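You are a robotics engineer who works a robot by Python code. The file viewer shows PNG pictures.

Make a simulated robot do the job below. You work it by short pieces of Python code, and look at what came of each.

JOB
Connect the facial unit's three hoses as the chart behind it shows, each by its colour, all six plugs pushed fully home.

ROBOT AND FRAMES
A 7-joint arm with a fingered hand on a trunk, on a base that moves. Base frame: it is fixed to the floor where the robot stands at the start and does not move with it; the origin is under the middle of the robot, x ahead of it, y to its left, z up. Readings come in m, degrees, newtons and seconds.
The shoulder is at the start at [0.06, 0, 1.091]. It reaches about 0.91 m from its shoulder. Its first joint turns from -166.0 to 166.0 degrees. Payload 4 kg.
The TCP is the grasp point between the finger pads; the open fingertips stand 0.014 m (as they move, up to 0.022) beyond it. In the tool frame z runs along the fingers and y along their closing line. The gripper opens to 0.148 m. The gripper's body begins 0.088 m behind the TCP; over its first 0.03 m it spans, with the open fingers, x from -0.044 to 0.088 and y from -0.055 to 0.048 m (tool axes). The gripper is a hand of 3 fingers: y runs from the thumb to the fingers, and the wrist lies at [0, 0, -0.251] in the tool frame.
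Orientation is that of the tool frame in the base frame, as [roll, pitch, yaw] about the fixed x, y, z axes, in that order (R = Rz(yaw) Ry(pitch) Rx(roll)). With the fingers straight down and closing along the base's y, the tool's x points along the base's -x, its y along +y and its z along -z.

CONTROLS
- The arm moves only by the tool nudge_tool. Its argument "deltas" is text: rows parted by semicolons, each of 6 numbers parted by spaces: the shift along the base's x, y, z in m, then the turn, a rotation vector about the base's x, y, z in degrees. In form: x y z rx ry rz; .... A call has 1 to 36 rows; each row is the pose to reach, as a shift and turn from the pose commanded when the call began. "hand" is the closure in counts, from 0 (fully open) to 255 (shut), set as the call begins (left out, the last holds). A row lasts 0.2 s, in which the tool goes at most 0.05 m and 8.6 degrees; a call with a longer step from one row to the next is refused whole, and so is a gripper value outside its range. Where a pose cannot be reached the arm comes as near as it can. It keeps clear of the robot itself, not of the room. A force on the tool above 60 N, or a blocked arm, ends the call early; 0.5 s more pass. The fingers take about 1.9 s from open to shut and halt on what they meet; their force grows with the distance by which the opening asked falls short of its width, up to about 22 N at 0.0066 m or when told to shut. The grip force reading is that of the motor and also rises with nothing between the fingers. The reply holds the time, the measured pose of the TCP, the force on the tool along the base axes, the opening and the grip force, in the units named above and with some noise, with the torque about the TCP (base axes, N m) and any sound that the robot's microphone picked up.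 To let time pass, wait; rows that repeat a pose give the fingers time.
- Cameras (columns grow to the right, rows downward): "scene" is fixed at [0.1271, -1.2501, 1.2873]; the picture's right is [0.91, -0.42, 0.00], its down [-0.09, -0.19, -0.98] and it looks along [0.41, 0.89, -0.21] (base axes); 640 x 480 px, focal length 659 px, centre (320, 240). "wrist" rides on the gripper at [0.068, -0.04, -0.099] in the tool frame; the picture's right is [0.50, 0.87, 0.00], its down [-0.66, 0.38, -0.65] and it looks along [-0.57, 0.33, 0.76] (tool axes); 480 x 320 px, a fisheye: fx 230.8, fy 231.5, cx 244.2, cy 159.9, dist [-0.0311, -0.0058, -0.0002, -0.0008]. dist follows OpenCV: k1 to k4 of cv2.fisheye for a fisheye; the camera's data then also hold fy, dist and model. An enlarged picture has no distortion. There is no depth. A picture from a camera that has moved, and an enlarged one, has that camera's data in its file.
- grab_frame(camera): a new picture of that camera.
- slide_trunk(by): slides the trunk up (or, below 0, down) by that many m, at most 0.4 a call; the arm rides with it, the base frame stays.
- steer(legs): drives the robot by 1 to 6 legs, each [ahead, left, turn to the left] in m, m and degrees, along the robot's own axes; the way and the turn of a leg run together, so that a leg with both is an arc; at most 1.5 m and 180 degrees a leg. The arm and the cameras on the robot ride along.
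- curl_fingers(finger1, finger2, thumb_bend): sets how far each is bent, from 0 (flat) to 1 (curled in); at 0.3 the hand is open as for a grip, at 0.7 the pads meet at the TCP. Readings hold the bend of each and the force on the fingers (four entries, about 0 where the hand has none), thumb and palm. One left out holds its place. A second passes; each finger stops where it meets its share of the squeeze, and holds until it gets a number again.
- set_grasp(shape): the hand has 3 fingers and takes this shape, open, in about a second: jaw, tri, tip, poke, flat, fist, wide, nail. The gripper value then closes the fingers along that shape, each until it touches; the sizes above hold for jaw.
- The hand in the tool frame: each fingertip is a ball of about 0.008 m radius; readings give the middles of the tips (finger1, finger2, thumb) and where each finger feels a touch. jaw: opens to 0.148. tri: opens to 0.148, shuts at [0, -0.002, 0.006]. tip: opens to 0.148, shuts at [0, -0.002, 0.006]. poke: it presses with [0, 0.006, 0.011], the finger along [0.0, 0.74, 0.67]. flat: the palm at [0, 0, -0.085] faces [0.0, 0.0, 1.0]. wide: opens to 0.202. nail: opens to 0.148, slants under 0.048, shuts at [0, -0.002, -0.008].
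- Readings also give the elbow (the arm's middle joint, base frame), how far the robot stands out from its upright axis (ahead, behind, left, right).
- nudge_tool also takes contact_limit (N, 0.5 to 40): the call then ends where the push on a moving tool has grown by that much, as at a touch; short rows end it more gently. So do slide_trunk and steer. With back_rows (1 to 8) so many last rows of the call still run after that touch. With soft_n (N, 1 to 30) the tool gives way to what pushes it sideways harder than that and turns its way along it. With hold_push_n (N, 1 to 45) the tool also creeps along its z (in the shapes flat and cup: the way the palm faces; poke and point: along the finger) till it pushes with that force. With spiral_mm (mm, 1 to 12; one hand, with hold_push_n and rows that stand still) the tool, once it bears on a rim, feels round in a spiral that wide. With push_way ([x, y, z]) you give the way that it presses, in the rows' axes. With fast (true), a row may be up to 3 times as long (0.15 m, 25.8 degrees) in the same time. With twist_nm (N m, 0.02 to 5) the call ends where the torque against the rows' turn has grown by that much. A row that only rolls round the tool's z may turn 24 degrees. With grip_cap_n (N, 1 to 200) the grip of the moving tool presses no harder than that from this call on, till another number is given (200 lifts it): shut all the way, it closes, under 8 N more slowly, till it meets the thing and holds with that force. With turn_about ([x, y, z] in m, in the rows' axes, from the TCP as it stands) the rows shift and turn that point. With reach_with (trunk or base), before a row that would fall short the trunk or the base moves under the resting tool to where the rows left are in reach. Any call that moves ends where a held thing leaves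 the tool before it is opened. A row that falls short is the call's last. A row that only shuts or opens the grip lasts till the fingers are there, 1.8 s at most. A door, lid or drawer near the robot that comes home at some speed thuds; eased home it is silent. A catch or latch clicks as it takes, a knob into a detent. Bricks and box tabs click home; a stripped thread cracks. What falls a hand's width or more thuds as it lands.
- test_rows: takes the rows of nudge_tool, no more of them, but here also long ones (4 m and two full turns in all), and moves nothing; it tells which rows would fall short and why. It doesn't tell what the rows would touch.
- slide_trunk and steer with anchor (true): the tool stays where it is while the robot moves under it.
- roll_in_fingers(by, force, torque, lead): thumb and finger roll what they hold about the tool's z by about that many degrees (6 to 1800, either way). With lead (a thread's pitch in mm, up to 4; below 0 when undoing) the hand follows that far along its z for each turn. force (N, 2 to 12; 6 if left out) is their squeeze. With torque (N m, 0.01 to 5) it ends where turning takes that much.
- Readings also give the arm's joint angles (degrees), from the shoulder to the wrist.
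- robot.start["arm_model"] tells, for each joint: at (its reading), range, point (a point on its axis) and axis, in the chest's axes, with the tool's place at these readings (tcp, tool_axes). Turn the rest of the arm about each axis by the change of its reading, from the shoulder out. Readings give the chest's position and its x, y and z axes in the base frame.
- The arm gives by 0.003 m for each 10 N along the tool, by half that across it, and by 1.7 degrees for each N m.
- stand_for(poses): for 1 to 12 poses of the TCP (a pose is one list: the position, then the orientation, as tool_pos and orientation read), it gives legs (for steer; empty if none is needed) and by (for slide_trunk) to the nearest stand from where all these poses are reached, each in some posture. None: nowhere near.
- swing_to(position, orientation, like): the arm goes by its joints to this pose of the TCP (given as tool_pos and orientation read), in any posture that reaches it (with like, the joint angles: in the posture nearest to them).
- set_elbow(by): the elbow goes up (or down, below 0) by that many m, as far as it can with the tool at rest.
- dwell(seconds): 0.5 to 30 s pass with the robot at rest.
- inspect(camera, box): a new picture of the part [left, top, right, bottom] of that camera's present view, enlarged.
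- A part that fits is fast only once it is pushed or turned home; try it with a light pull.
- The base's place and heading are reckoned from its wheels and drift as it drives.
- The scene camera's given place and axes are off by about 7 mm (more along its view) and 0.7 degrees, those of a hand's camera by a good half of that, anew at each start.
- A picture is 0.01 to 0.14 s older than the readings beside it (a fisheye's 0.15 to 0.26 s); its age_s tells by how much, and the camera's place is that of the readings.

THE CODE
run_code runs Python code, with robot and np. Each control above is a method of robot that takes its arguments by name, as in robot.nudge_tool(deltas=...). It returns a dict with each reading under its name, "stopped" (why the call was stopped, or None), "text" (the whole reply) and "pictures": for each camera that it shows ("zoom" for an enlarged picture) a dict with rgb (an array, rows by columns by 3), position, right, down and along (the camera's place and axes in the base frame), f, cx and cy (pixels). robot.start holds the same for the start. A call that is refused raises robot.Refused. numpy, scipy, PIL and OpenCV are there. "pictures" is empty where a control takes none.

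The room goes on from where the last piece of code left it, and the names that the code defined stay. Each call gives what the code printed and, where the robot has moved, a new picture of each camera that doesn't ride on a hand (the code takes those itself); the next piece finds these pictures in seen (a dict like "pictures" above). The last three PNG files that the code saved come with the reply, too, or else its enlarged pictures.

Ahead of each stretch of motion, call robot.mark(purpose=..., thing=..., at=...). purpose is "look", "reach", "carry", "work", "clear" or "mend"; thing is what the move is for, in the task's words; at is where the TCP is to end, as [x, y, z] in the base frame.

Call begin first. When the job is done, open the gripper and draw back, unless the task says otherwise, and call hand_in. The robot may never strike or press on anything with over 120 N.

Request:
begin()

```text
The code runs in /workdir/runs/start0.
t: 0.0
tool_pos: [0.2706, -0.2098, 1.1057]
orientation: [-179.9, 0.0, 179.9]
contact_force: [0.0, -0.5, -0.4]
torque: [0.03, -0.01, 0.01]
finger_gap: 0.1478
gripper_force: 0.1
shape: jaw
bend: [0.3, 0.3, 0.3]
finger forces: [0.0, 0.0, 0.0, 0.0, 0.0, 0.0]
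fingertips: [[0.0712, 0.0402, 0.0056], [-0.0711, 0.041, 0.0055], [0.0002, -0.0824, 0.0058]]
joint angles: [33.0, -9.6, -10.7, 119.7, -1.9, 69.7, -132.9]
elbow: [0.0361, 0.0082, 1.4279]
trunk travel left (down, up): [-0.526, 0.064]
robot x, y, heading: [0.0022, -0.0015, -0.0]
stands out: [0.352, 0.285, 0.331, 0.301]
chest position: [-0.0009, -0.0002, 1.0967]
chest axes: [[1.0, 0.0, 0.0], [0.0, 1.0, 0.0], [0.0, 0.0, 1.0]]
at 0 s; pictures: scene
```

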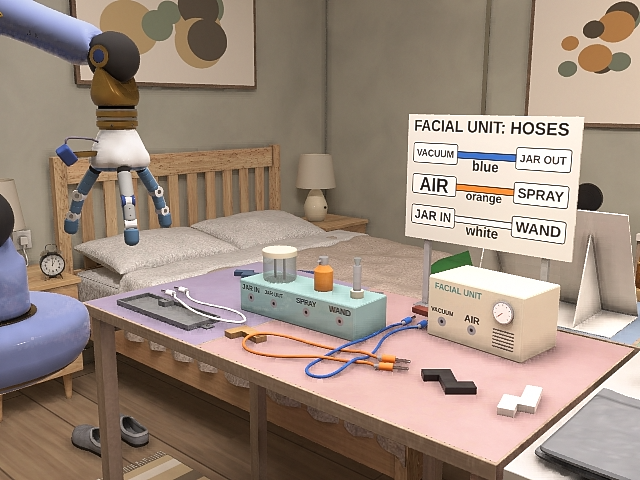

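```python
from PIL import Image
import json
print({k:(v if k!='pictures' else list(v)) for k,v in robot.start.items()})
def save(p,name):
    Image.fromarray(p['rgb']).save(name)
r=robot.inspect(camera='scene',box=[220,230,400,365]); 
print(r.keys()); z1=r['pictures']['zoom']; save(z1,'z1.png'); print({k:v for k,v in z1.items() if k!='rgb'}, z1['rgb'].shape)
r=robot.inspect(camera='scene',box=[380,255,540,375]); z2=r['pictures']['zoom']; save(z2,'z2.png')
r=robot.grab_frame(camera='wrist'); w0=r['pictures']['wrist']; save(w0,'w0.png'); print({k:v for k,v in w0.items() if k!='rgb'})
```

```text
{'stopped': None, 'text': 't: 0.0\ntool_pos: [0.2706, -0.2098, 1.1057]\norientation: [-179.9, 0.0, 179.9]\ncontact_force: [0.0, -0.5, -0.4]\ntorque: [0.03, -0.01, 0.01]\nfinger_gap: 0.1478\ngripper_force: 0.1\nshape: jaw\nbend: [0.3, 0.3, 0.3]\nfinger forces: [0.0, 0.0, 0.0, 0.0, 0.0, 0.0]\nfingertips: [[0.0712, 0.0402, 0.0056], [-0.0711, 0.041, 0.0055], [0.0002, -0.0824, 0.0058]]\njoint angles: [33.0, -9.6, -10.7, 119.7, -1.9, 69.7, -132.9]\nelbow: [0.0361, 0.0082, 1.4279]\ntrunk travel left (down, up): [-0.526, 0.064]\nrobot x, y, heading: [0.0022, -0.0015, -0.0]\nstands out: [0.352, 0.285, 0.331, 0.301]\nchest position: [-0.0009, -0.0002, 1.0967]\nchest axes: [[1.0, 0.0, 0.0], [0.0, 1.0, 0.0], [0.0, 0.0, 1.0]]', 't': 0.0, 'tool_pos': [0.2706, -0.2098, 1.1057], 'orientation': [-179.9, 0.0, 179.9], 'contact_force': [0.0, -0.5, -0.4], 'torque': [0.03, -0.01, 0.01], 'finger_gap': 0.1478, 'gripper_force': 0.1, 'shape': 'jaw', 'bend': [0.3, 0.3, 0.3], 'finger forces': [0.0, 0.0, 0.0, 0.0, 0.0, 0.0], 'fingertips': [[0.0712, 0.0402, 0.0056], [-0.0711, 0.041, 0.0055], [0.0002, -0.0824, 0.0058]], 'joint angles': [33.0, -9.6, -10.7, 119.7, -1.9, 69.7, -132.9], 'elbow': [0.0361, 0.0082, 1.4279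], 'trunk travel left (down, up)': [-0.526, 0.064], 'robot x, y, heading': [0.0022, -0.0015, -0.0], 'stands out': [0.352, 0.285, 0.331, 0.301], 'chest position': [-0.0009, -0.0002, 1.0967], 'chest axes': [[1.0, 0.0, 0.0], [0.0, 1.0, 0.0], [0.0, 0.0, 1.0]], 'pictures': ['scene', 'wrist'], 'arm_model': {'at': [32.97, -9.64, -10.71, 119.75, -1.91, 69.74, -132.86], 'range': [[-164.0, 164.0], [-84.0, 118.0], [-147.0, 147.0], [2.0, 147.0], [-164.0, 164.0], [-115.0, 115.0], [-172.0, 172.0]], 'point': [[0.06, 0.0, -0.1677], [0.06, 0.0, -0.0058], [0.0458, 0.0092, 0.0937], [0.0387, 0.0057, 0.332], [0.1183, -0.0698, 0.3304], [0.2695, -0.2102, 0.2543], [0.2695, -0.2102, 0.1843]], 'axis': [[0.0, 0.0, -1.0], [0.5441, 0.839, 0.0], [-0.1405, 0.0911, 0.9859], [0.6884, 0.7247, 0.0311], [0.6875, -0.6383, -0.3463], [0.6803, 0.7329, -0.0001], [-0.0001, -0.0001, -1.0]], 'slides': [False, False, False, False, False, False, False], 'tcp': [0.2695, -0.2102, 0.0036], 'tool_axes': [[-1.0, 0.0002, 0.0001], [0.0002, 1.0, -0.0001], [-0.0001, -0.0001, -1.0]]}}
dict_keys(['stopped', 'text', '3.56 times; it has an f, cx and cy of its own', 'pictures'])
{'position': array([ 0.1271, -1.2501,  1.2873]), 'right': array([ 0.9063, -0.4226,  0.    ]), 'down': array([-0.0904, -0.194 , -0.9768]), 'along': array([ 0.4128,  0.8853, -0.214 ]), 'f': 2344.5, 'cx': 355.6, 'cy': 35.6, 'age_s': 0.13} (480, 640, 3)
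{'position': array([ 0.2014, -0.2503,  1.2064]), 'right': array([-4.999e-01,  8.660e-01, -1.000e-04]), 'down': array([0.6555, 0.3785, 0.6534]), 'along': array([ 0.5659,  0.3266, -0.7569]), 'f': 230.8, 'cx': 244.2, 'cy': 159.9, 'fy': 231.5, 'dist': array([-0.0311, -0.0058, -0.0002, -0.0008]), 'model': 'fisheye', 'age_s': 0.183}
at 0 s; pictures: z1.png, z2.png, w0.png
```

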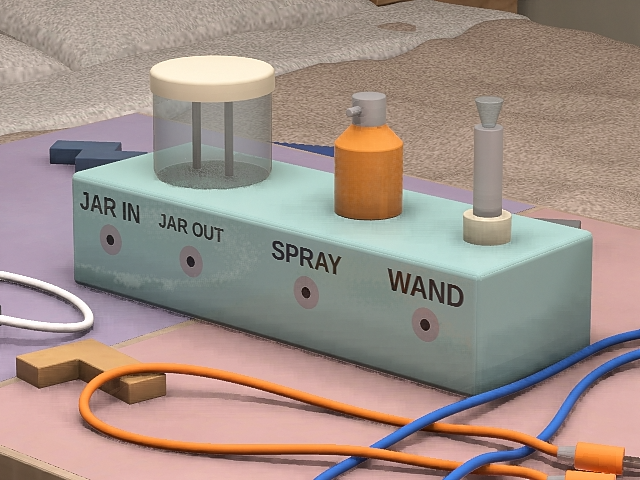

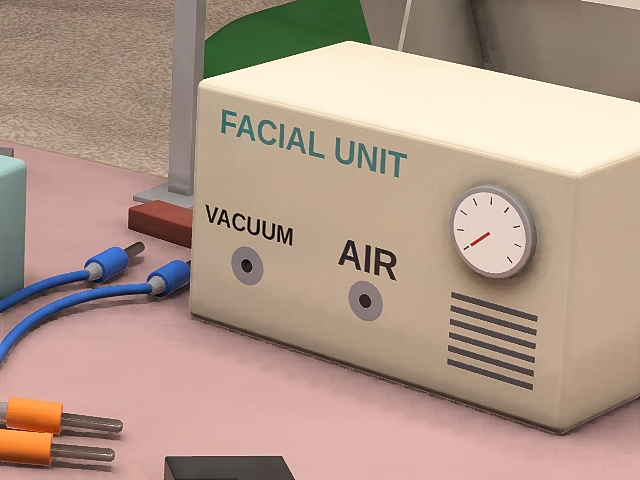

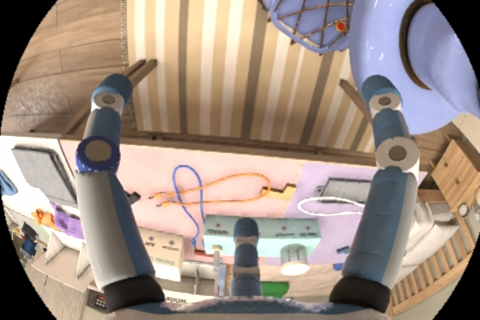

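```python
S0=robot.start['pictures']['scene']
def zoom(cam,box,name):
    r=robot.inspect(camera=cam,box=box); p=r['pictures']['zoom']; save(p,name); return p
z3=zoom('scene',[110,265,250,345],'z3.png')
z4=zoom('scene',[340,300,450,385],'z4.png')
z5=zoom('scene',[400,105,600,255],'z5.png')
```

```text
at 0 s; pictures: z3.png, z4.png, z5.png
```

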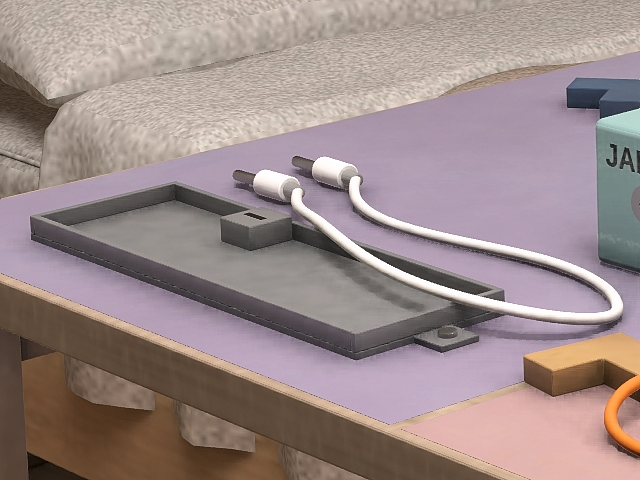

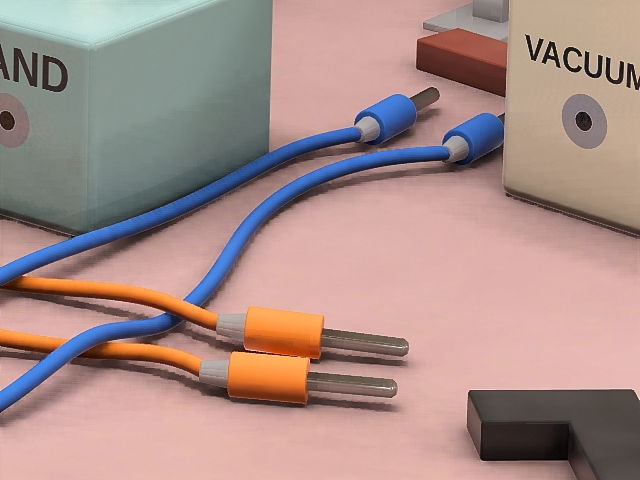

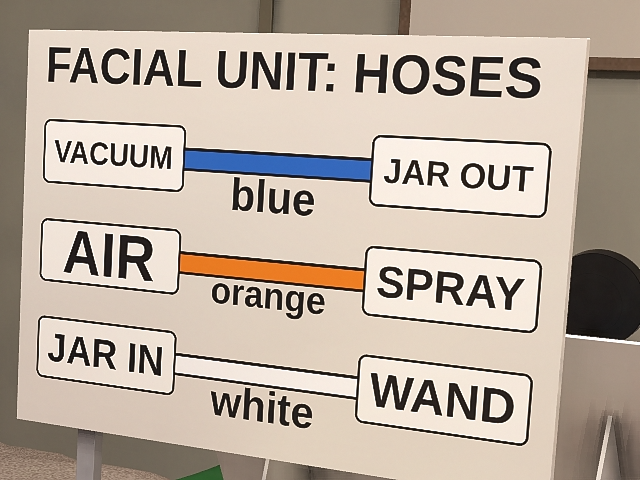

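```python
w1=zoom('wrist',[120,150,270,290],'w1.png')
w2=zoom('wrist',[240,160,400,290],'w2.png')
w3=zoom('wrist',[50,100,430,320],'w3.png')
for w in (w1,w2,w3): print({k:v for k,v in w.items() if k!='rgb'}, w['rgb'].shape)
```

```text
{'position': array([ 0.2014, -0.2503,  1.2064]), 'right': array([-4.999e-01,  8.660e-01, -1.000e-04]), 'down': array([0.6555, 0.3785, 0.6534]), 'along': array([ 0.5659,  0.3266, -0.7569]), 'f': 575.8, 'cx': 406.2, 'cy': 41.6, 'age_s': 0.183} (480, 480, 3)
{'position': array([ 0.2014, -0.2503,  1.2064]), 'right': array([-4.999e-01,  8.660e-01, -1.000e-04]), 'down': array([0.6555, 0.3785, 0.6534]), 'along': array([ 0.5659,  0.3266, -0.7569]), 'f': 480.1, 'cx': 9.7, 'cy': 43.9, 'age_s': 0.183} (480, 480, 3)
{'position': array([ 0.2014, -0.2503,  1.2064]), 'right': array([-4.999e-01,  8.660e-01, -1.000e-04]), 'down': array([0.6555, 0.3785, 0.6534]), 'along': array([ 0.5659,  0.3266, -0.7569]), 'f': 129.7, 'cx': 277.9, 'cy': 201.7, 'age_s': 0.183} (480, 480, 3)
at 0 s; pictures: w1.png, w2.png, w3.png
```

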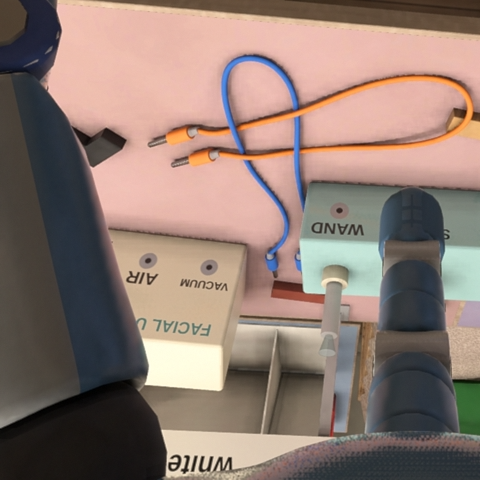

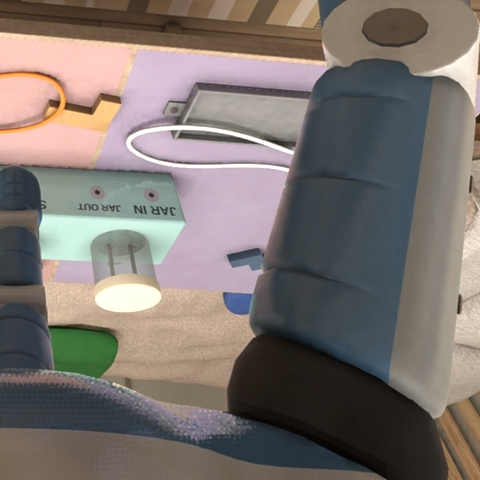

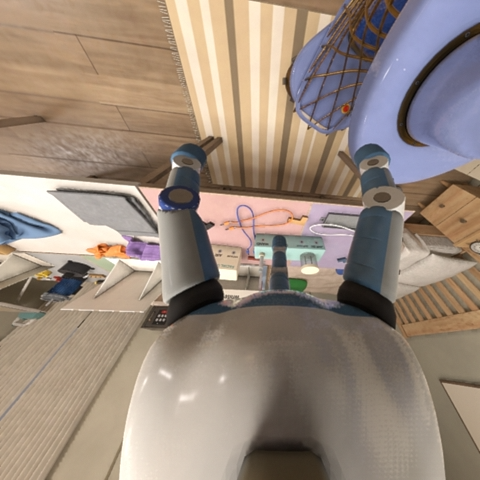

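```python
import cv2
from scipy.spatial.transform import Rotation as Rot
np.set_printoptions(precision=4,suppress=True,linewidth=150)
def ray(p,uv):
    u,v=uv
    if p.get('model')=='fisheye':
        K=np.array([[p['f'],0,p['cx']],[0,p['fy'],p['cy']],[0,0,1.]])
        x,y=cv2.fisheye.undistortPoints(np.array([[[u,v]]],float),K,np.array(p['dist'],float))[0,0]
    else:
        x=(u-p['cx'])/p['f']; y=(v-p['cy'])/p.get('fy',p['f'])
    d=x*np.array(p['right'])+y*np.array(p['down'])+np.array(p['along'])
    return np.array(p['position']),d/np.linalg.norm(d)
def proj(p,X):
    d=np.array(X)-p['position']; c=np.array([d@p['right'],d@p['down'],d@p['along']])
    if p.get('model')=='fisheye':
        r=np.hypot(c[0],c[1]); th=np.arctan2(r,c[2]); k=p['dist']
        td=th*(1+k[0]*th**2+k[1]*th**4+k[2]*th**6+k[3]*th**8)
        return np.array([p['cx']+p['f']*td*c[0]/r,p['cy']+p['fy']*td*c[1]/r])
    return np.array([p['cx']+p['f']*c[0]/c[2],p['cy']+p['f']*c[1]/c[2]])
def tri(*obs):
    A=np.zeros((3,3));b=np.zeros(3);rs=[]
    for p,uv in obs:
        o,d=ray(p,uv);M=np.eye(3)-np.outer(d,d);A+=M;b+=M@o;rs.append((o,M))
    X=np.linalg.solve(A,b)
    return X,[round(float(np.linalg.norm(M@(X-o))),4) for o,M in rs]
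def onz(p,uv,z):
    o,d=ray(p,uv); return o+d*(z-o[2])/d[2]
def onplane(p,uv,P0,n):
    o,d=ray(p,uv); return o+d*((np.array(P0)-o)@n)/(d@n)
for n,a,b in [('JARIN',(z1,(110,239)),(w2,(151,194))),('JAROUT',(z1,(190,261)),(w2,(97,192))),('WAND',(z1,(425,324)),(w1,(339,210))),
 ('VAC',(z2,(246,266)),(w1,(209,267))),('AIR',(z2,(365,301)),(w1,(148,260))),
 ('or near tip',(z4,(397,387)),(w1,(149,144))),('or far tip',(z4,(408,347)),(w1,(172,164))),
 ('or near body',(z4,(268,378)),(w1,(179,135))),('or far body',(z4,(284,333)),(w1,(201,157))),
 ('blue r body',(z4,(478,135)),(w1,(271,262))),
 ('box corner bottom',(z1,(474,396)),(w1,(309,182))),('box corner top',(z1,(477,276)),(w1,(300,238))),
 ('unit corner bot',(z2,(191,316)),(w1,(247,243))),
 ('wand top',(z1,(489,99)),(w1,(327,350))),('jar top',(z1,(213,69)),(w2,(128,296))),
 ]:
    print(n,*tri(a,b))
```

```text
JARIN [0.6429 0.2513 0.803 ] [0.0092, 0.0092]
JAROUT [0.6731 0.1733 0.8065] [0.0101, 0.0101]
WAND [ 0.7527 -0.0213  0.8121] [0.01, 0.01]
VAC [ 0.9556 -0.1149  0.813 ] [0.0117, 0.0117]
AIR [ 0.9783 -0.1894  0.8134] [0.011, 0.011]
or near tip [ 0.7883 -0.246   0.7809] [0.0085, 0.0085]
or far tip [ 0.8138 -0.2134  0.779 ] [0.009, 0.009]
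or near body [ 0.753  -0.221   0.7816] [0.0095, 0.0095]
or far body [ 0.7789 -0.1882  0.7815] [0.0098, 0.0098]
blue r body [ 0.9654 -0.0302  0.7786] [0.0117, 0.0117]
box corner bottom [ 0.7685 -0.0578  0.7753] [0.0103, 0.0103]
box corner top [ 0.7677 -0.0591  0.8522] [0.0096, 0.0096]
unit corner bot [ 0.9495 -0.0737  0.7703] [0.011, 0.011]
wand top [0.8062 0.0022 0.9455] [0.0104, 0.0104]
jar top [0.7138 0.2342 0.9248] [0.0108, 0.0108]
at 0 s; pictures: none, as the robot has not moved
```

```python
z6=zoom('scene',[20,100,220,250],'z6.png')
z7=zoom('scene',[295,320,402,400],'z7.png')
w4=zoom('wrist',[160,160,220,220],'w4.png')
print({k:v for k,v in z6.items() if k!='rgb'})
```

```text
{'position': array([ 0.1271, -1.2501,  1.2873]), 'right': array([ 0.9063, -0.4226,  0.    ]), 'down': array([-0.0904, -0.194 , -0.9768]), 'along': array([ 0.4128,  0.8853, -0.214 ]), 'f': 2110.1, 'cx': 960.0, 'cy': 448.0, 'age_s': 0.13}
at 0 s; pictures: z6.png, z7.png, w4.png
```

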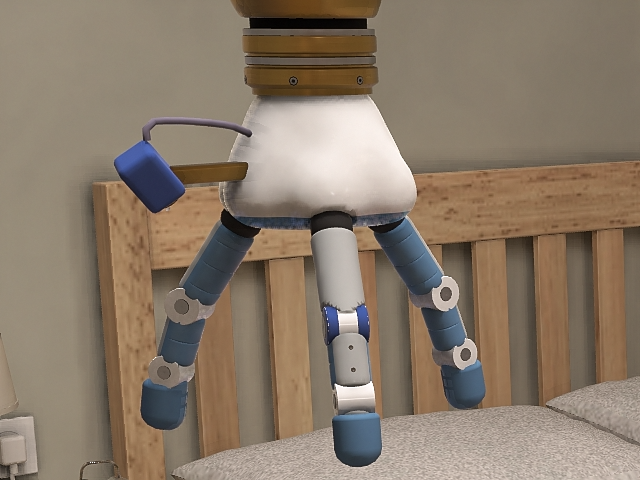

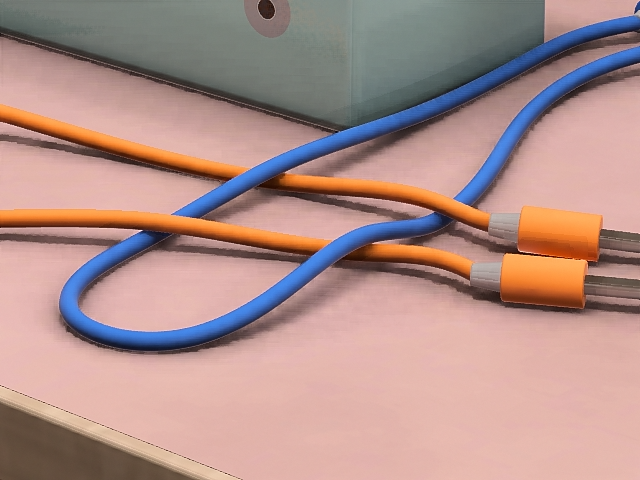

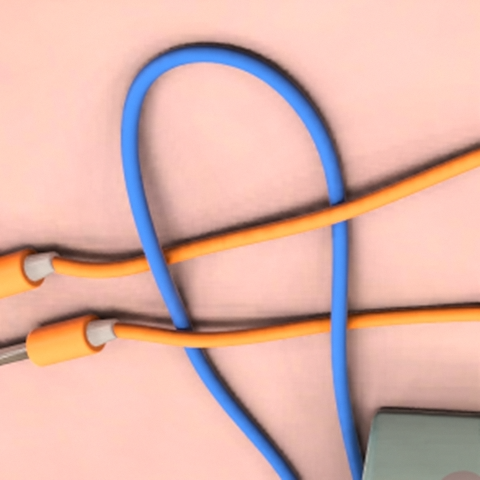

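```python
from scipy.optimize import least_squares
def Rof(o): return Rot.from_euler('xyz',o,degrees=True).as_matrix()
st=robot.start
R0=Rof(st['orientation']); P0=np.array(st['tool_pos'])
for t in st['fingertips']:
    print(proj(z6,P0+R0@np.array(t)), proj(w0,P0+R0@np.array(t)))
print('axis',[proj(z6,P0+R0@np.array([0,0,z])) for z in (-0.085,-0.136,-0.16)], 'cam',proj(z6,w0['position']))
def corr(p,c):
    # c: shift (cam axes) and rotation (cam axes, rad)
    A=np.array([p['right'],p['down'],p['along']],float).T
    U,_,Vt=np.linalg.svd(A);A=U@Vt
    B=A@Rot.from_rotvec(c[3:6]).as_matrix()
    q=dict(p); q['position']=np.array(p['position'])+A@c[:3]; q['right'],q['down'],q['along']=B.T
    return q
PTS={'JARIN':[(z1,(110,239)),(w2,(151,194))],'JAROUT':[(z1,(190,261)),(w2,(97,192))],'WAND':[(z1,(425,324)),(w1,(339,210))],
 'VAC':[(z2,(246,266)),(w1,(209,267))],'AIR':[(z2,(365,301)),(w1,(148,260))],
 'ONt':[(z4,(397,387)),(w1,(149,144))],'OFt':[(z4,(408,347)),(w1,(172,164))],
 'ON':[(z4,(268,378)),(w1,(179,135))],'OF':[(z4,(284,333)),(w1,(201,157))],'BR':[(z4,(478,135)),(w1,(271,262))],
 'wtop':[(z1,(489,99)),(w1,(327,350))],'jtop':[(z1,(213,69)),(w2,(128,296))],'screw':[(z3,(448,331)),(w2,(175,109))]}
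def isS(p): return np.linalg.norm(np.array(p['position'])-S0['position'])<1e-3
names=list(PTS)
def res(x):
    cs,cw=x[:6],x[6:12]; X=dict(zip(names,x[12:].reshape(-1,3))); r=[]
    for n in names:
        for p,uv in PTS[n]:
            r+=list((proj(corr(p,cs if isS(p) else cw),X[n])-uv)/1.0)
    r+=list(cs/np.array([.004,.004,.008,.007,.007,.007]))+list(cw/np.array([.0025,.0025,.004,.004,.004,.004]))
    r+=[(X['JARIN'][2]-X['WAND'][2])/.0005,(X['JAROUT'][2]-X['WAND'][2])/.0005,(X['VAC'][2]-X['AIR'][2])/.0005,(X['ON'][2]-X['BR'][2])/.001,(X['OF'][2]-X['BR'][2])/.001]
    # flange centre in the scene
    r+=[(proj(corr(z6,cs),P0+R0@np.array([0,0,-0.145]))[0]-311)/2]
    return np.array(r)
x0=np.r_[np.zeros(12),np.concatenate([tri(*PTS[n])[0] for n in names])]
s=least_squares(res,x0); CS,CW=s.x[:6],s.x[6:12]; X=dict(zip(names,s.x[12:].reshape(-1,3)))
print(CS,CW,np.abs(s.fun).max()); 
for n in names: print(n,X[n])
for t in st['fingertips']:
    print(proj(corr(z6,CS),P0+R0@np.array(t)))
```

```text
[156.1815 379.646 ] [374.1539  86.0949]
[450.1839 357.9793] [244.5633 224.2852]
[347.23   412.6673] [114.5932  85.9485]
axis [array([307.295 , 194.0751]), array([300.0729,  85.0992]), array([296.6192,  32.987 ])] cam [156.8122 172.8934]
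[-0.0002 -0.0017 -0.0008  0.0138 -0.0034 -0.0047] [ 0.0001 -0.0007  0.0007  0.0023 -0.0001  0.0016] 1.9684012266423851
JARIN [0.6224 0.222  0.8303]
JAROUT [0.6546 0.1523 0.8303]
WAND [ 0.7386 -0.0291  0.8303]
VAC [ 0.9418 -0.1183  0.829 ]
AIR [ 0.9654 -0.1911  0.829 ]
ONt [ 0.7781 -0.2464  0.7967]
OFt [ 0.8027 -0.2147  0.7953]
ON [ 0.7421 -0.2223  0.7971]
OF [ 0.7673 -0.1902  0.7974]
BR [ 0.9491 -0.0367  0.7971]
wtop [ 0.7931 -0.0047  0.9604]
jtop [0.6953 0.2127 0.9446]
screw [0.4987 0.1649 0.7945]
[165.9455 408.6395]
[459.114  388.1841]
[356.1108 442.7592]
at 0 s; pictures: none, as the robot has not moved
```

```python
def C(p): return corr(p,CS if isS(p) else CW)
def projN(p,Xs):
    d=Xs-p['position']; c=np.stack([d@p['right'],d@p['down'],d@p['along']],-1)
    if p.get('model')=='fisheye':
        r=np.hypot(c[...,0],c[...,1])+1e-12; th=np.arctan2(r,c[...,2]); k=p['dist']
        td=th*(1+k[0]*th**2+k[1]*th**4+k[2]*th**6+k[3]*th**8)
        return np.stack([p['cx']+p['f']*td*c[...,0]/r,p['cy']+p['fy']*td*c[...,1]/r],-1)
    zz=np.where(c[...,2]>1e-3,c[...,2],np.nan)
    return np.stack([p['cx']+p['f']*c[...,0]/zz,p['cy']+p['f']*c[...,1]/zz],-1)
def ortho(ps,xr,yr,z,res_,name,grid=0.1):
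    xs=np.arange(xr[1],xr[0],-res_); ys=np.arange(yr[1],yr[0],-res_)
    G=np.stack(list(np.meshgrid(xs,ys,indexing='ij'))+[np.full((len(xs),len(ys)),z)],-1)
    out=np.zeros(G.shape,np.uint8)
    for p in ps:
        uv=np.nan_to_num(projN(C(p),G),nan=-99).astype(np.float32); h,w=p['rgb'].shape[:2]
        m=(uv[...,0]>=0)&(uv[...,0]<w-1)&(uv[...,1]>=0)&(uv[...,1]<h-1)
        im=cv2.remap(p['rgb'],uv[...,0],uv[...,1],cv2.INTER_LINEAR); out[m]=im[m]
    for x in np.arange(np.ceil(xr[0]/grid)*grid,xr[1],grid):
        i=int(round((xr[1]-x)/res_)); cv2.line(out,(0,i),(out.shape[1],i),(0,255,0),1); cv2.putText(out,'%.2f'%x,(2,i-2),0,0.4,(255,255,0),1)
    for y in np.arange(np.ceil(yr[0]/grid)*grid,yr[1],grid):
        j=int(round((yr[1]-y)/res_)); cv2.line(out,(j,0),(j,out.shape[0]),(0,255,0),1); cv2.putText(out,'%.2f'%y,(j+2,12),0,0.4,(255,255,0),1)
    Image.fromarray(out).save(name); return out
ortho([S0,z1,z2,z3,z4,z7],(0.25,1.2),(-0.6,0.7),0.793,0.0012,'o1.png')
ortho([w0,w1,w2],(0.25,1.2),(-0.6,0.7),0.793,0.0012,'o2.png')
T=0.789
for n,p,uv,z in [('tealFR',z1,(474,396),T),('tealFL',z1,(75,281),T),('unitFL',z2,(191,316),T),('unitFR',z2,(562,433),T),('tealBR',z4,(270,150),T),
  ('W1 tip',z3,(234,176),.797),('W1 body',z3,(274,185),.797),('W1 rear',z3,(298,193),.797),('W2 tip',z3,(293,161),.797),('W2 body',z3,(333,172),.797),('W2 rear',z3,(357,181),.797),
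  ('BL tip',z4,(438,93),.797),('BL body',z4,(388,116),.797),('BL rear',z4,(360,132),.797),('BR body',z4,(476,135),.797),('BR rear',z4,(447,153),.797),
  ('edge1',S0,(88,305),T),('edge2',S0,(501,466),T),('edge3',S0,(640,346),T)]:
    print(n,onz(C(p),uv,z))
```

```text
tealFR [ 0.7601 -0.0534  0.789 ]
tealFL [0.6108 0.2657 0.789 ]
unitFL [ 0.9336 -0.0799  0.789 ]
unitFR [ 1.0055 -0.2988  0.789 ]
tealBR [0.8744 0.002  0.789 ]
W1 tip [0.4568 0.482  0.797 ]
W1 body [0.4742 0.4535 0.797 ]
W1 rear [0.4833 0.4314 0.797 ]
W2 tip [0.4957 0.5003 0.797 ]
W2 body [0.5119 0.4669 0.797 ]
W2 rear [0.5203 0.4422 0.797 ]
BL tip [0.9642 0.0163 0.797 ]
BL body [ 0.9287 -0.0009  0.797 ]
BL rear [ 0.9073 -0.0137  0.797 ]
BR body [ 0.9485 -0.0363  0.797 ]
BR rear [ 0.9255 -0.0503  0.797 ]
edge1 [0.2666 0.4561 0.789 ]
edge2 [ 0.7179 -0.5856  0.789 ]
edge3 [ 1.3046 -0.3282  0.789 ]
at 0 s; pictures: o1.png, o2.png
```

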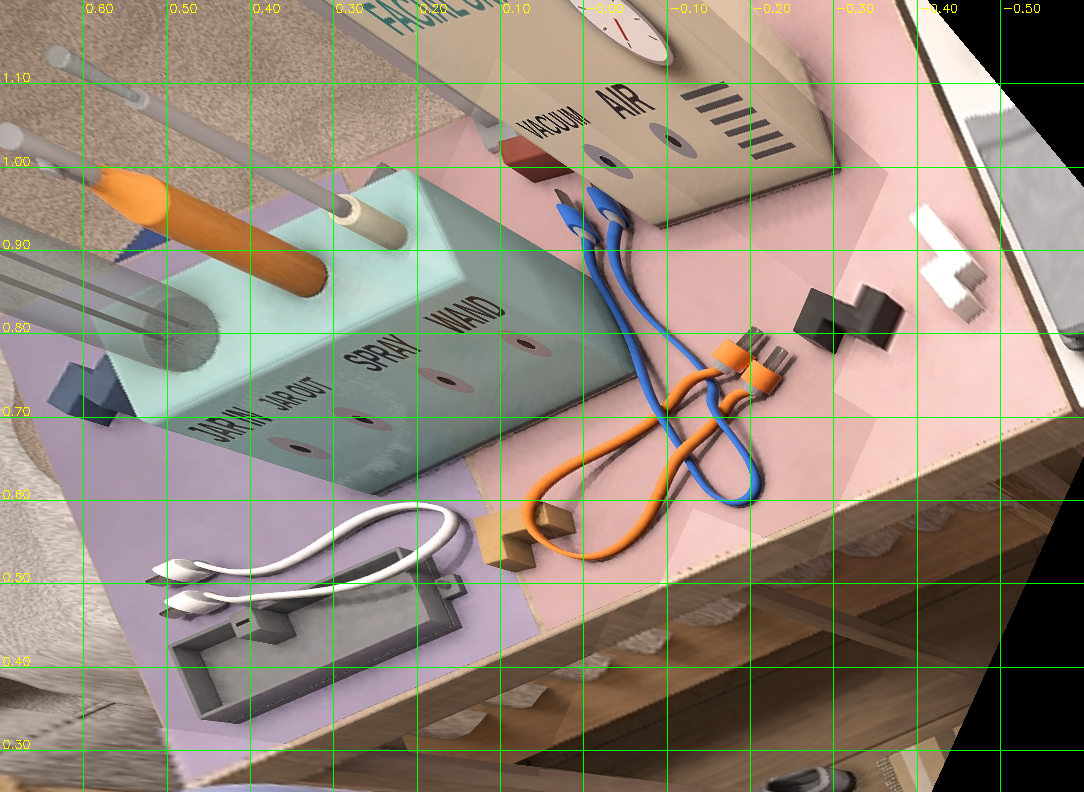

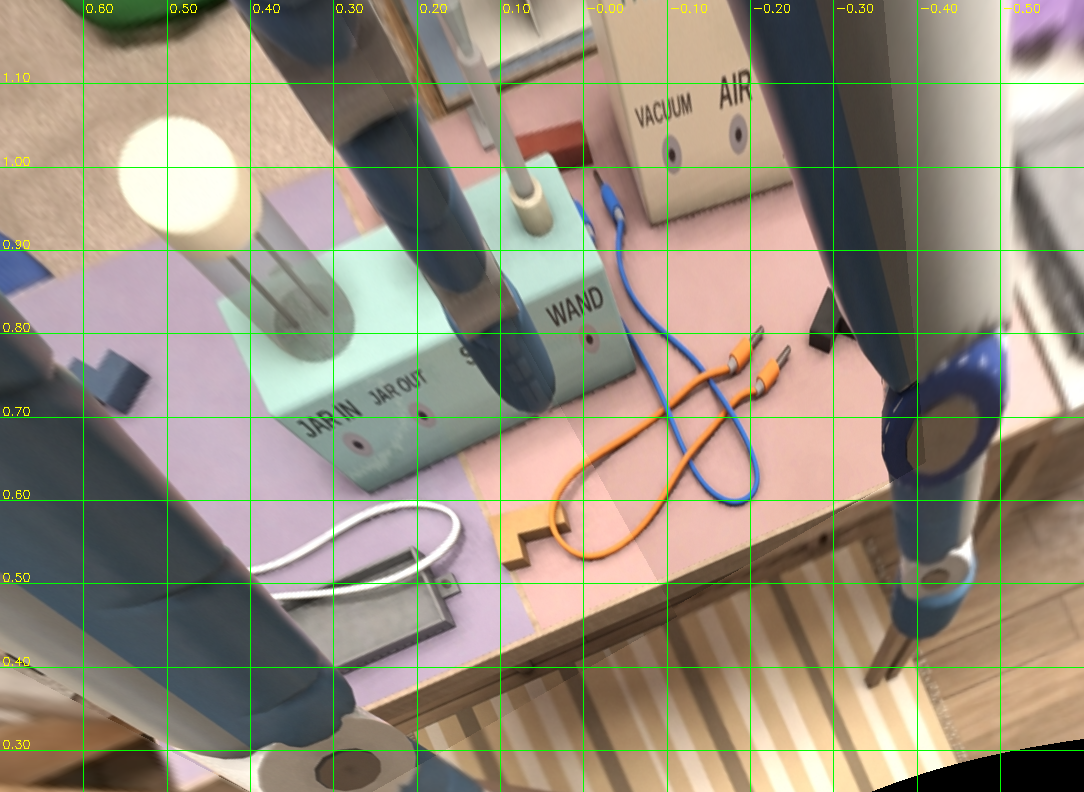

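```python
robot.mark(purpose='reach',thing='blue hose plug',at=[0.93,0.0,0.80])
r=robot.curl_fingers(finger1=0.69,finger2=0.55,thumb_bend=0.69); print(r['text'])
z8=zoom('scene',[40,110,200,250],'z8.png')
w5=robot.grab_frame(camera='wrist')['pictures']['wrist']; save(w5,'w5.png')
```

```text
t: 2.1
tool_pos: [0.2698, -0.2111, 1.1047]
orientation: [-179.9, 0.0, 179.9]
contact_force: [0.2, 0.4, 0.0]
mean force: [-0.07, -0.13, -0.16]
torque: [-0.01, 0.01, 0.01]
finger_gap: 0.0021
gripper_force: 0.1
shape: fingers
bend: [0.69, 0.55, 0.69]
finger forces: [0.1, 0.1, 0.0, 0.1, 0.0, 0.0]
fingertips: [[0.0087, 0.0053, 0.0058], [-0.0301, 0.0183, 0.0069], [0.0004, -0.0105, 0.0056]]
joint angles: [32.9, -9.6, -10.8, 119.9, -1.9, 69.5, -132.9]
elbow: [0.0397, 0.0043, 1.4301]
trunk travel left (down, up): [-0.526, 0.064]
robot x, y, heading: [0.0022, -0.0015, -0.0]
stands out: [0.336, 0.285, 0.331, 0.27]
chest position: [-0.0009, -0.0002, 1.0967]
chest axes: [[1.0, 0.0, 0.0], [0.0, 1.0, 0.0], [0.0, 0.0, 1.0]]
at 2 s; pictures: scene, z8.png, w5.png
```

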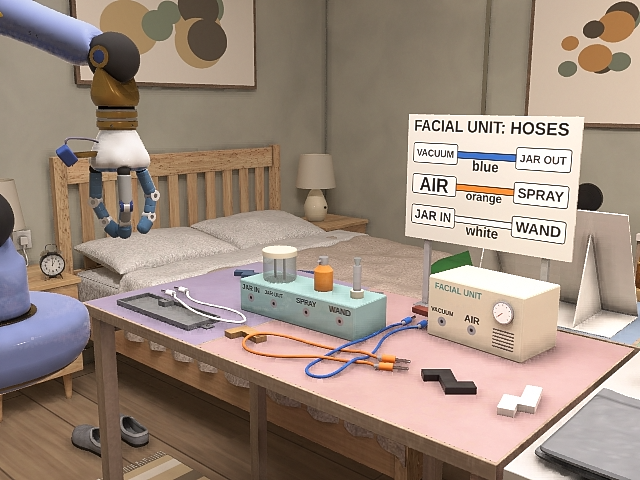

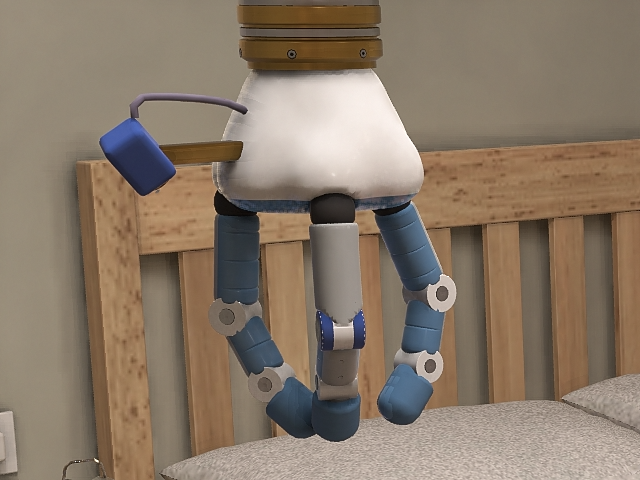

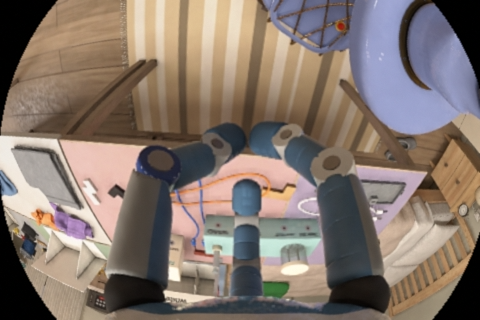

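```python
R1=Rof(r['orientation']); P1=np.array(r['tool_pos'])
def fingerplane(p,uvs,az,R,P):
    e=np.array([np.cos(np.radians(az)),np.sin(np.radians(az)),0]); n=np.cross([0,0,1],e)
    for uv in uvs:
        Xw=onplane(C(p),uv,P,R@n); t=R.T@(Xw-P); print(az,uv,'r=%.4f z=%.4f'%(t@e,t[2]))
fingerplane(z8,[(236,204),(235,316),(271,384),(300,420),(311,432)],30,R1,P1)
fingerplane(z8,[(392,202),(430,293),(420,366),(398,405),(392,422)],150,R1,P1)
print('open');fingerplane(z6,[(240,222),(188,306),(170,372),(163,412)],30,R0,P0)
fingerplane(z8,[(100,143),(133,119),(176,172),(143,195)],-30.5,R1,P1)
for t in r['fingertips']: print(proj(C(z8),P1+R1@np.array(t)), proj(C(w5),P1+R1@np.array(t)))
w6=zoom('wrist',[190,110,300,220],'w6.png')
im=w6['rgb'].copy()
for t in r['fingertips']:
    Xw=P1+R1@np.array(t); uv=proj(C(w6),Xw); rad=w6['f']*0.008/np.linalg.norm(Xw-w6['position']); cv2.circle(im,tuple(int(a) for a in uv),int(rad),(255,0,0),1)
Image.fromarray(im).save('w6.png')
z9=zoom('scene',[70,170,177,250],'z9.png'); im=z9['rgb'].copy()
for t in r['fingertips']:
    Xw=P1+R1@np.array(t); uv=proj(C(z9),Xw); rad=z9['f']*0.008/((Xw-z9['position'])@z9['along']); cv2.circle(im,tuple(int(a) for a in uv),int(rad),(255,0,0),1)
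Image.fromarray(im).save('z9.png')
z10=zoom('scene',[350,325,457,405],'z10.png')
```

```text
30 (236, 204) r=0.0370 z=-0.0867
30 (235, 316) r=0.0409 z=-0.0364
30 (271, 384) r=0.0261 z=-0.0056
30 (300, 420) r=0.0135 z=0.0107
30 (311, 432) r=0.0087 z=0.0161
150 (392, 202) r=0.0420 z=-0.0849
150 (430, 293) r=0.0616 z=-0.0408
150 (420, 366) r=0.0535 z=-0.0072
150 (398, 405) r=0.0394 z=0.0093
150 (392, 422) r=0.0355 z=0.0168
open
30 (240, 222) r=0.0385 z=-0.0858
30 (188, 306) r=0.0673 z=-0.0449
30 (170, 372) r=0.0787 z=-0.0124
30 (163, 412) r=0.0838 z=0.0075
-30.5 (100, 143) r=0.1047 z=-0.1196
-30.5 (133, 119) r=0.0888 z=-0.1285
-30.5 (176, 172) r=0.0704 z=-0.1058
-30.5 (143, 195) r=0.0868 z=-0.0974
[306.7079 409.5037] [259.3528 136.1183]
[389.3695 400.9856] [244.596  184.4298]
[330.8921 413.628 ] [227.2196 135.3316]
at 2 s; pictures: w6.png, z9.png, z10.png
```

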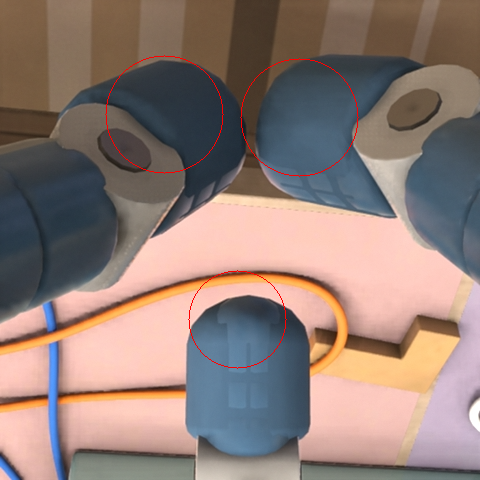

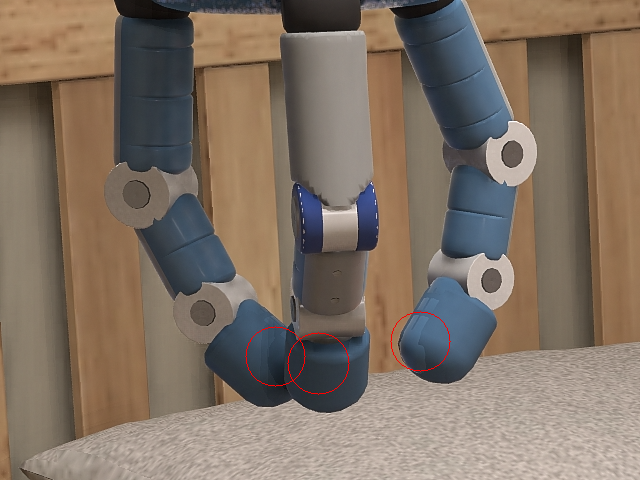

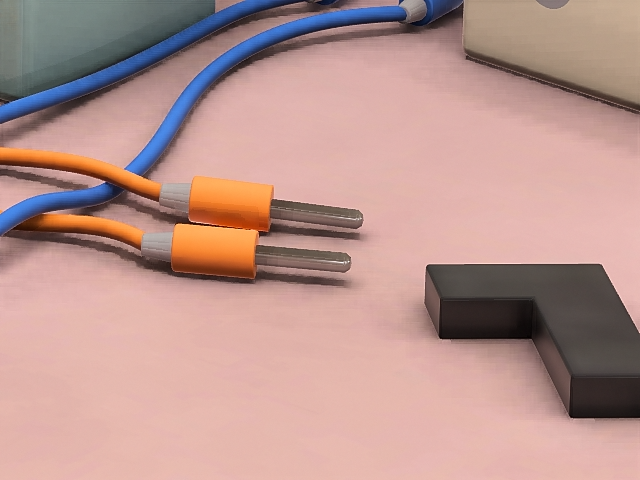

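```python
def Fv(yaw): a=np.radians(yaw); return np.array([np.cos(a),np.sin(a),0])
def Lv(yaw): return Fv(yaw+90)
Z=np.array([0,0,1.])
tFR=np.array([0.7601,-0.0534,T]); uFL=np.array([0.9336,-0.0799,T])
print('teal top',onplane(C(z1),(477,276),tFR,Fv(25)),onplane(C(z1),(74,176),tFR,Fv(25)),'spray port',onplane(C(z1),(305,292),X['WAND'],Fv(25)))
print('teal top BR',onz(C(z1),(591,233),0.869),'spray base',onz(C(z1),(368,210),0.869),'wand base',onz(C(z1),(487,238),0.869),'jar base',onz(C(z1),(215,174),0.869))
print('unit top',onplane(C(z2),(198,82),uFL,Fv(18.2)),onplane(C(z2),(581,177),uFL,Fv(18.2)))
h=onplane(C(z2),(198,82),uFL,Fv(18.2))[2]; print('unit top rear left',onz(C(z2),(346,41),h))
post=onz(C(z2),(180,193),T+0.004); print('post',post)
print('chart',[onplane(C(S0),uv,post,Fv(23.4)) for uv in [(405,236),(409,114),(577,262),(584,117)]])
print('red',[onz(C(z2),uv,T) for uv in [(129,231),(191,246)]])
print('black',[onz(C(z10),uv,T) for uv in [(440,338),(425,301),(571,417)]])
# plug sizes
for uv in [(143,246),(172,248),(257,254),(351,262)]: print(onz(C(z10),uv,.797))
d=(X['ON']-z10['position'])@z10['along']; print('m/px',d/z10['f'])
za=zoom('scene',[372,348,418,378],'za.png'); print(za['f'])
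zb=zoom('scene',[395,305,455,345],'zb.png')
```

```text
teal top [ 0.7605 -0.0542  0.8652] [0.6115 0.2653 0.8653] spray port [0.6973 0.0596 0.8301]
teal top BR [ 0.863  -0.0139  0.869 ] spray base [0.7564 0.0918 0.869 ] wand base [0.7975 0.0031 0.869 ] jar base [0.6981 0.2176 0.869 ]
unit top [ 0.9332 -0.0786  0.9236] [ 1.0058 -0.2995  0.9211]
unit top rear left [ 1.0662 -0.0341  0.9236]
post [1.0515 0.1086 0.793 ]
chart [array([1.0246, 0.1708, 0.9594]), array([1.025 , 0.17  , 1.2682]), array([ 1.2006, -0.2359,  0.9627]), array([ 1.1964, -0.2262,  1.2672])]
red [array([0.9856, 0.0653, 0.789 ]), array([1.004, 0.025, 0.789])]
black [array([ 0.7809, -0.2938,  0.789 ]), array([ 0.7925, -0.2678,  0.789 ]), array([ 0.7845, -0.3577,  0.789 ])]
[ 0.7235 -0.2088  0.797 ]
[ 0.7312 -0.2141  0.797 ]
[ 0.7536 -0.2296  0.797 ]
[ 0.7775 -0.2476  0.797 ]
m/px 0.0003216757364207832
9174.2
at 2 s; pictures: za.png, zb.png
```

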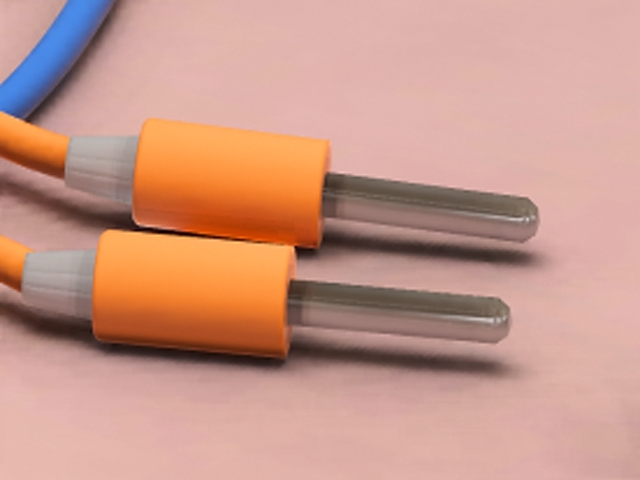

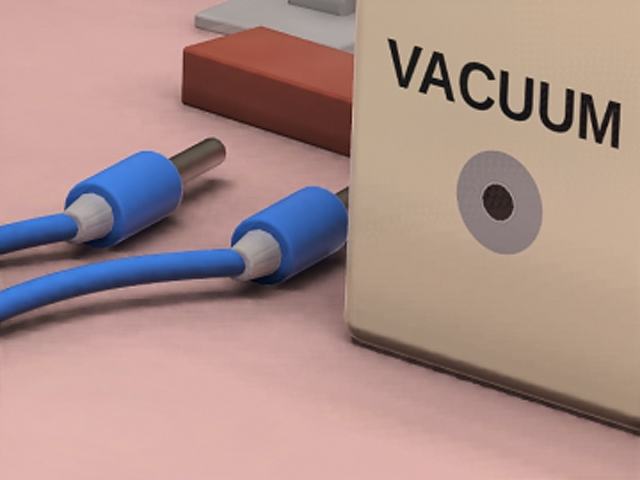

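```python
AZ={'f1':30,'f2':150,'th':270}
def r_of_bend(b): return np.interp(b,[0.3,0.55,0.69,0.7],[0.082,0.0352,0.0102,0.0083])
def hand_spheres(rad):
    S=[];N=[]
    for k,az in AZ.items():
        r_=rad[k]; e=Fv(az); rr=[0.006,0.010,0.035,0.082]
        pts=[(0.040,-0.085),(np.interp(r_,rr,[.036,.039,.058,.067]),np.interp(r_,rr,[-.038,-.038,-.042,-.046])),(np.interp(r_,rr,[.020,.024,.050,.078]),np.interp(r_,rr,[-.008,-.008,-.010,-.013])),(r_,0.006)]
        for i in range(3):
            for t in np.linspace(0,1,5)[:-1]:
                a=np.array(pts[i])*(1-t)+np.array(pts[i+1])*t
                S.append([*(e*a[0]+Z*a[1]),0.0105 if i<2 else 0.0105-0.0025*t]);N.append(k+'_%d'%i)
        S.append([*(e*r_+Z*0.006),0.008]);N.append(k+'_tip')
        S.append([*(e*0.036+Z*-0.099),0.016]);N.append('palm')
        S.append([*(e*0.022+Z*-0.12),0.02]);N.append('palm')
    for z_,r_ in [(-0.11,0.03),(-0.135,0.033),(-0.16,0.036),(-0.19,0.045),(-0.22,0.048),(-0.251,0.055)]: S.append([0,0,z_,r_]);N.append('wrist')
    S.append([*(Fv(-30.5)*0.088+Z*-0.113),0.022]);N.append('cam')
    return np.array(S),N
def sd_box(P,corner,yaw,fr,lr,zr):
    d=P-corner; q=np.stack([d@Fv(yaw),d@Lv(yaw),P[:,2]],-1)
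    lo=np.array([fr[0],lr[0],zr[0]]);hi=np.array([fr[1],lr[1],zr[1]]); e=np.maximum(lo-q,q-hi)
    return np.linalg.norm(np.maximum(e,0),axis=1)+np.minimum(e.max(1),0)
def sd_cyl(P,c,r_,top):
    e=np.stack([np.hypot(P[:,0]-c[0],P[:,1]-c[1])-r_,P[:,2]-top],-1)
    return np.linalg.norm(np.maximum(e,0),axis=1)+np.minimum(e.max(1),0)
OBS={'teal':lambda P:sd_box(P,tFR,25,(0,0.127),(0,0.352),(0.7,0.866)),
 'unit':lambda P:sd_box(P,uFL,18.2,(0,0.15),(-0.232,0),(0.7,0.924)),
 'wand':lambda P:sd_cyl(P,(0.796,0.0),0.012,0.962),'spray':lambda P:sd_cyl(P,(0.757,0.094),0.02,0.945),'jar':lambda P:sd_cyl(P,(0.697,0.215),0.038,0.946),
 'chart':lambda P:sd_box(P,post,23.4,(-0.005,0.02),(-0.38,0.07),(0.955,1.27)),'post':lambda P:sd_cyl(P,post,0.012,1.0)}
def clear(P,R,rad,skip=()):
    S,N=hand_spheres(rad); W=P+S[:,:3]@R.T; out={}
    for k,f in OBS.items():
        if k in skip: continue
        d=f(W)-S[:,3]; i=d.argmin(); out[k]=(round(float(d[i]),4),N[i])
    return dict(sorted(out.items(),key=lambda kv:kv[1][0])[:3])
def Rgrip(yaw,lean,roll,spin=0,pitch=0):
    # plug along tool +x (before the lean), thumb at the left; roll>0 tilts the hand to the left; spin turns the hand about its z
    Rb=np.array([[1,0,0],[0,-1,0],[0,0,-1.]])
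    return Rot.from_euler('z',yaw,degrees=True).as_matrix()@Rot.from_euler('y',-pitch,degrees=True).as_matrix()@Rot.from_euler('x',-roll,degrees=True).as_matrix()@Rot.from_euler('y',-lean,degrees=True).as_matrix()@Rb@Rot.from_euler('z',spin,degrees=True).as_matrix()
def grip_pose(body,yaw,lean,roll,single='th',side=1,back=0.004,ropen=0.034):
    # side 1: single finger at the left
    spin=(270 if side==1 else 90)-AZ[single]
    R=Rgrip(yaw,lean,roll,spin)
    rad={k:(ropen if k==single else 0.009) for k in AZ}
    c=Fv(AZ[single])*0.0115+Z*0.006
    P=body-Fv(yaw)*back-R@c
    hs=[(P+R@(Fv(AZ[k])*rad[k]+Z*0.006))[2] for k in AZ]; P=P+Z*(T+0.0085-min(hs))
    return P,R,rad,np.round((np.array(hs)-min(hs))*1000,1)
BL=np.array([0.9287,-0.0009,.797]);BR=np.array([0.9485,-0.0363,.797])
for nm,b,yaw in [('BR',BR,30),('BL',BL,27)]:
  for single,side in [('th',1),('f1',-1)]:
    for lean in (10,25,35,40):
      for roll in (-20,-8,8,16):
        P,R,rad,hs=grip_pose(b,yaw,lean,roll,single,side); c=clear(P,R,rad)
        if min(v[0] for v in c.values())>-0.004: print(nm,single,lean,roll,hs,c)
```

```text
BR th 10 8 [6.7 4.  0. ] {'unit': (-0.0034, 'f2_1'), 'teal': (0.026, 'th_0'), 'wand': (0.0669, 'wrist')}
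BR th 10 16 [11.9  9.3  0. ] {'unit': (0.0006, 'f2_1'), 'teal': (0.021, 'th_0'), 'wand': (0.0484, 'wrist')}
BR th 25 8 [8.6 2.1 0. ] {'unit': (-0.0035, 'f2_1'), 'teal': (0.0152, 'th_0'), 'wand': (0.0426, 'wrist')}
BR th 25 16 [13.8  7.4  0. ] {'unit': (-0.0014, 'f2_1'), 'teal': (0.0078, 'th_0'), 'wand': (0.0186, 'wrist')}
BR th 35 16 [14.9  6.3  0. ] {'unit': (-0.0029, 'f2_1'), 'teal': (0.0065, 'th_0'), 'wand': (0.0148, 'wrist')}
BR th 40 16 [15.4  5.8  0. ] {'unit': (-0.0036, 'f2_1'), 'teal': (0.006, 'th_0'), 'wand': (0.0203, 'wrist')}
BL th 10 -8 [2.7 0.  6.7] {'unit': (0.011, 'wrist'), 'teal': (0.0215, 'th_0'), 'wand': (0.0739, 'wrist')}
BL th 10 8 [6.7 4.  0. ] {'teal': (0.0192, 'th_0'), 'unit': (0.0386, 'f2_1'), 'wand': (0.0408, 'wrist')}
BL th 10 16 [11.9  9.3  0. ] {'teal': (0.0181, 'th_0'), 'wand': (0.0313, 'wrist'), 'unit': (0.0429, 'f2_1')}
BL th 25 -8 [6.5 0.  8.6] {'teal': (0.0039, 'th_0'), 'unit': (0.0137, 'palm'), 'wand': (0.0463, 'wrist')}
BL th 25 8 [8.6 2.1 0. ] {'teal': (-0.0016, 'th_0'), 'wand': (0.0027, 'wrist'), 'unit': (0.0385, 'f2_1')}
at 2 s; pictures: none, as the robot has not moved
```

```python
def pose6(P,R): return [*map(float,P),*map(float,Rot.from_matrix(R).as_euler('xyz',degrees=True))]
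X['SPRAY']=np.array([0.6973,0.0596,0.8301])
ps=[]
for b,yaw in [(BL,40),(BR,25),(X['ON'],-35),(np.array([0.474,0.4535,.797]),118),(np.array([0.512,0.467,.797]),115)]:
    P,R,_,_=grip_pose(b,yaw,30,0); ps.append(pose6(P,R))
for n,yaw in [('JARIN',25),('JAROUT',25),('SPRAY',25),('WAND',25),('VAC',18),('AIR',18)]:
    ps.append(pose6(X[n]-Fv(yaw)*0.015-Lv(yaw)*0.0115,Rgrip(yaw,30,0)))
print(robot.stand_for(poses=ps)['text'])
wa=zoom('wrist',[250,0,480,200],'wa.png'); zc=zoom('scene',[0,180,300,480],'zc.png')
for lean in (25,30):
  for yaw in (27,35,42):
    for roll in (-5,0,5):
        P,R,rad,hs=grip_pose(BL,yaw,lean,roll,back=0.008); print(lean,yaw,roll,hs,clear(P,R,rad))
```

```text
legs: [[0.3, -0.15, 0.0]]
by: 0.0
25 27 -5 [6.6 0.  6.6] {'teal': (-0.0007, 'th_0'), 'unit': (0.0185, 'palm'), 'wand': (0.0366, 'wrist')}
25 27 0 [6.6 0.  3.3] {'teal': (-0.0015, 'th_0'), 'wand': (0.0224, 'wrist'), 'unit': (0.0277, 'palm')}
25 27 5 [6.6 0.1 0. ] {'teal': (-0.0049, 'th_0'), 'wand': (0.0084, 'wrist'), 'unit': (0.0372, 'palm')}
25 35 -5 [6.6 0.  6.6] {'teal': (-0.0044, 'th_0'), 'unit': (0.0146, 'palm'), 'wand': (0.0496, 'wrist')}
25 35 0 [6.6 0.  3.3] {'teal': (-0.0057, 'th_0'), 'unit': (0.0251, 'palm'), 'wand': (0.0347, 'wrist')}
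25 35 5 [6.6 0.1 0. ] {'teal': (-0.0075, 'th_0'), 'wand': (0.0197, 'wrist'), 'unit': (0.0312, 'f2_1')}
25 42 -5 [6.6 0.  6.6] {'teal': (-0.0047, 'th_0'), 'unit': (0.0094, 'palm'), 'wand': (0.0584, 'palm')}
25 42 0 [6.6 0.  3.3] {'teal': (-0.0091, 'th_0'), 'unit': (0.0198, 'palm'), 'wand': (0.0457, 'wrist')}
25 42 5 [6.6 0.1 0. ] {'teal': (-0.0106, 'th_0'), 'unit': (0.024, 'f2_1'), 'wand': (0.0303, 'wrist')}
30 27 -5 [7.8 0.  7.2] {'teal': (-0.0063, 'th_0'), 'unit': (0.018, 'palm'), 'wand': (0.0316, 'wrist')}
30 27 0 [7.8 0.  3.9] {'teal': (-0.0065, 'th_0'), 'wand': (0.0172, 'wrist'), 'unit': (0.0272, 'palm')}
30 27 5 [7.8 0.  0.5] {'teal': (-0.0102, 'th_0'), 'wand': (0.0026, 'wrist'), 'unit': (0.0365, 'palm')}
30 35 -5 [7.8 0.  7.2] {'teal': (-0.0101, 'th_0'), 'unit': (0.0139, 'palm'), 'wand': (0.0466, 'wrist')}
30 35 0 [7.8 0.  3.9] {'teal': (-0.011, 'th_0'), 'unit': (0.0228, 'palm'), 'wand': (0.0319, 'wrist')}
30 35 5 [7.8 0.  0.5] {'teal': (-0.0119, 'th_0'), 'wand': (0.0171, 'wrist'), 'unit': (0.0313, 'f2_1')}
30 42 -5 [7.8 0.  7.2] {'teal': (-0.009, 'th_0'), 'unit': (0.0097, 'palm'), 'wand': (0.0541, 'palm')}
30 42 0 [7.8 0.  3.9] {'teal': (-0.0103, 'th_0'), 'unit': (0.0198, 'palm'), 'wand': (0.0447, 'wrist')}
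30 42 5 [7.8 0.  0.5] {'teal': (-0.0147, 'th_0'), 'unit': (0.0242, 'f2_1'), 'wand': (0.0299, 'wrist')}
at 2 s; pictures: scene, wa.png, zc.png
```

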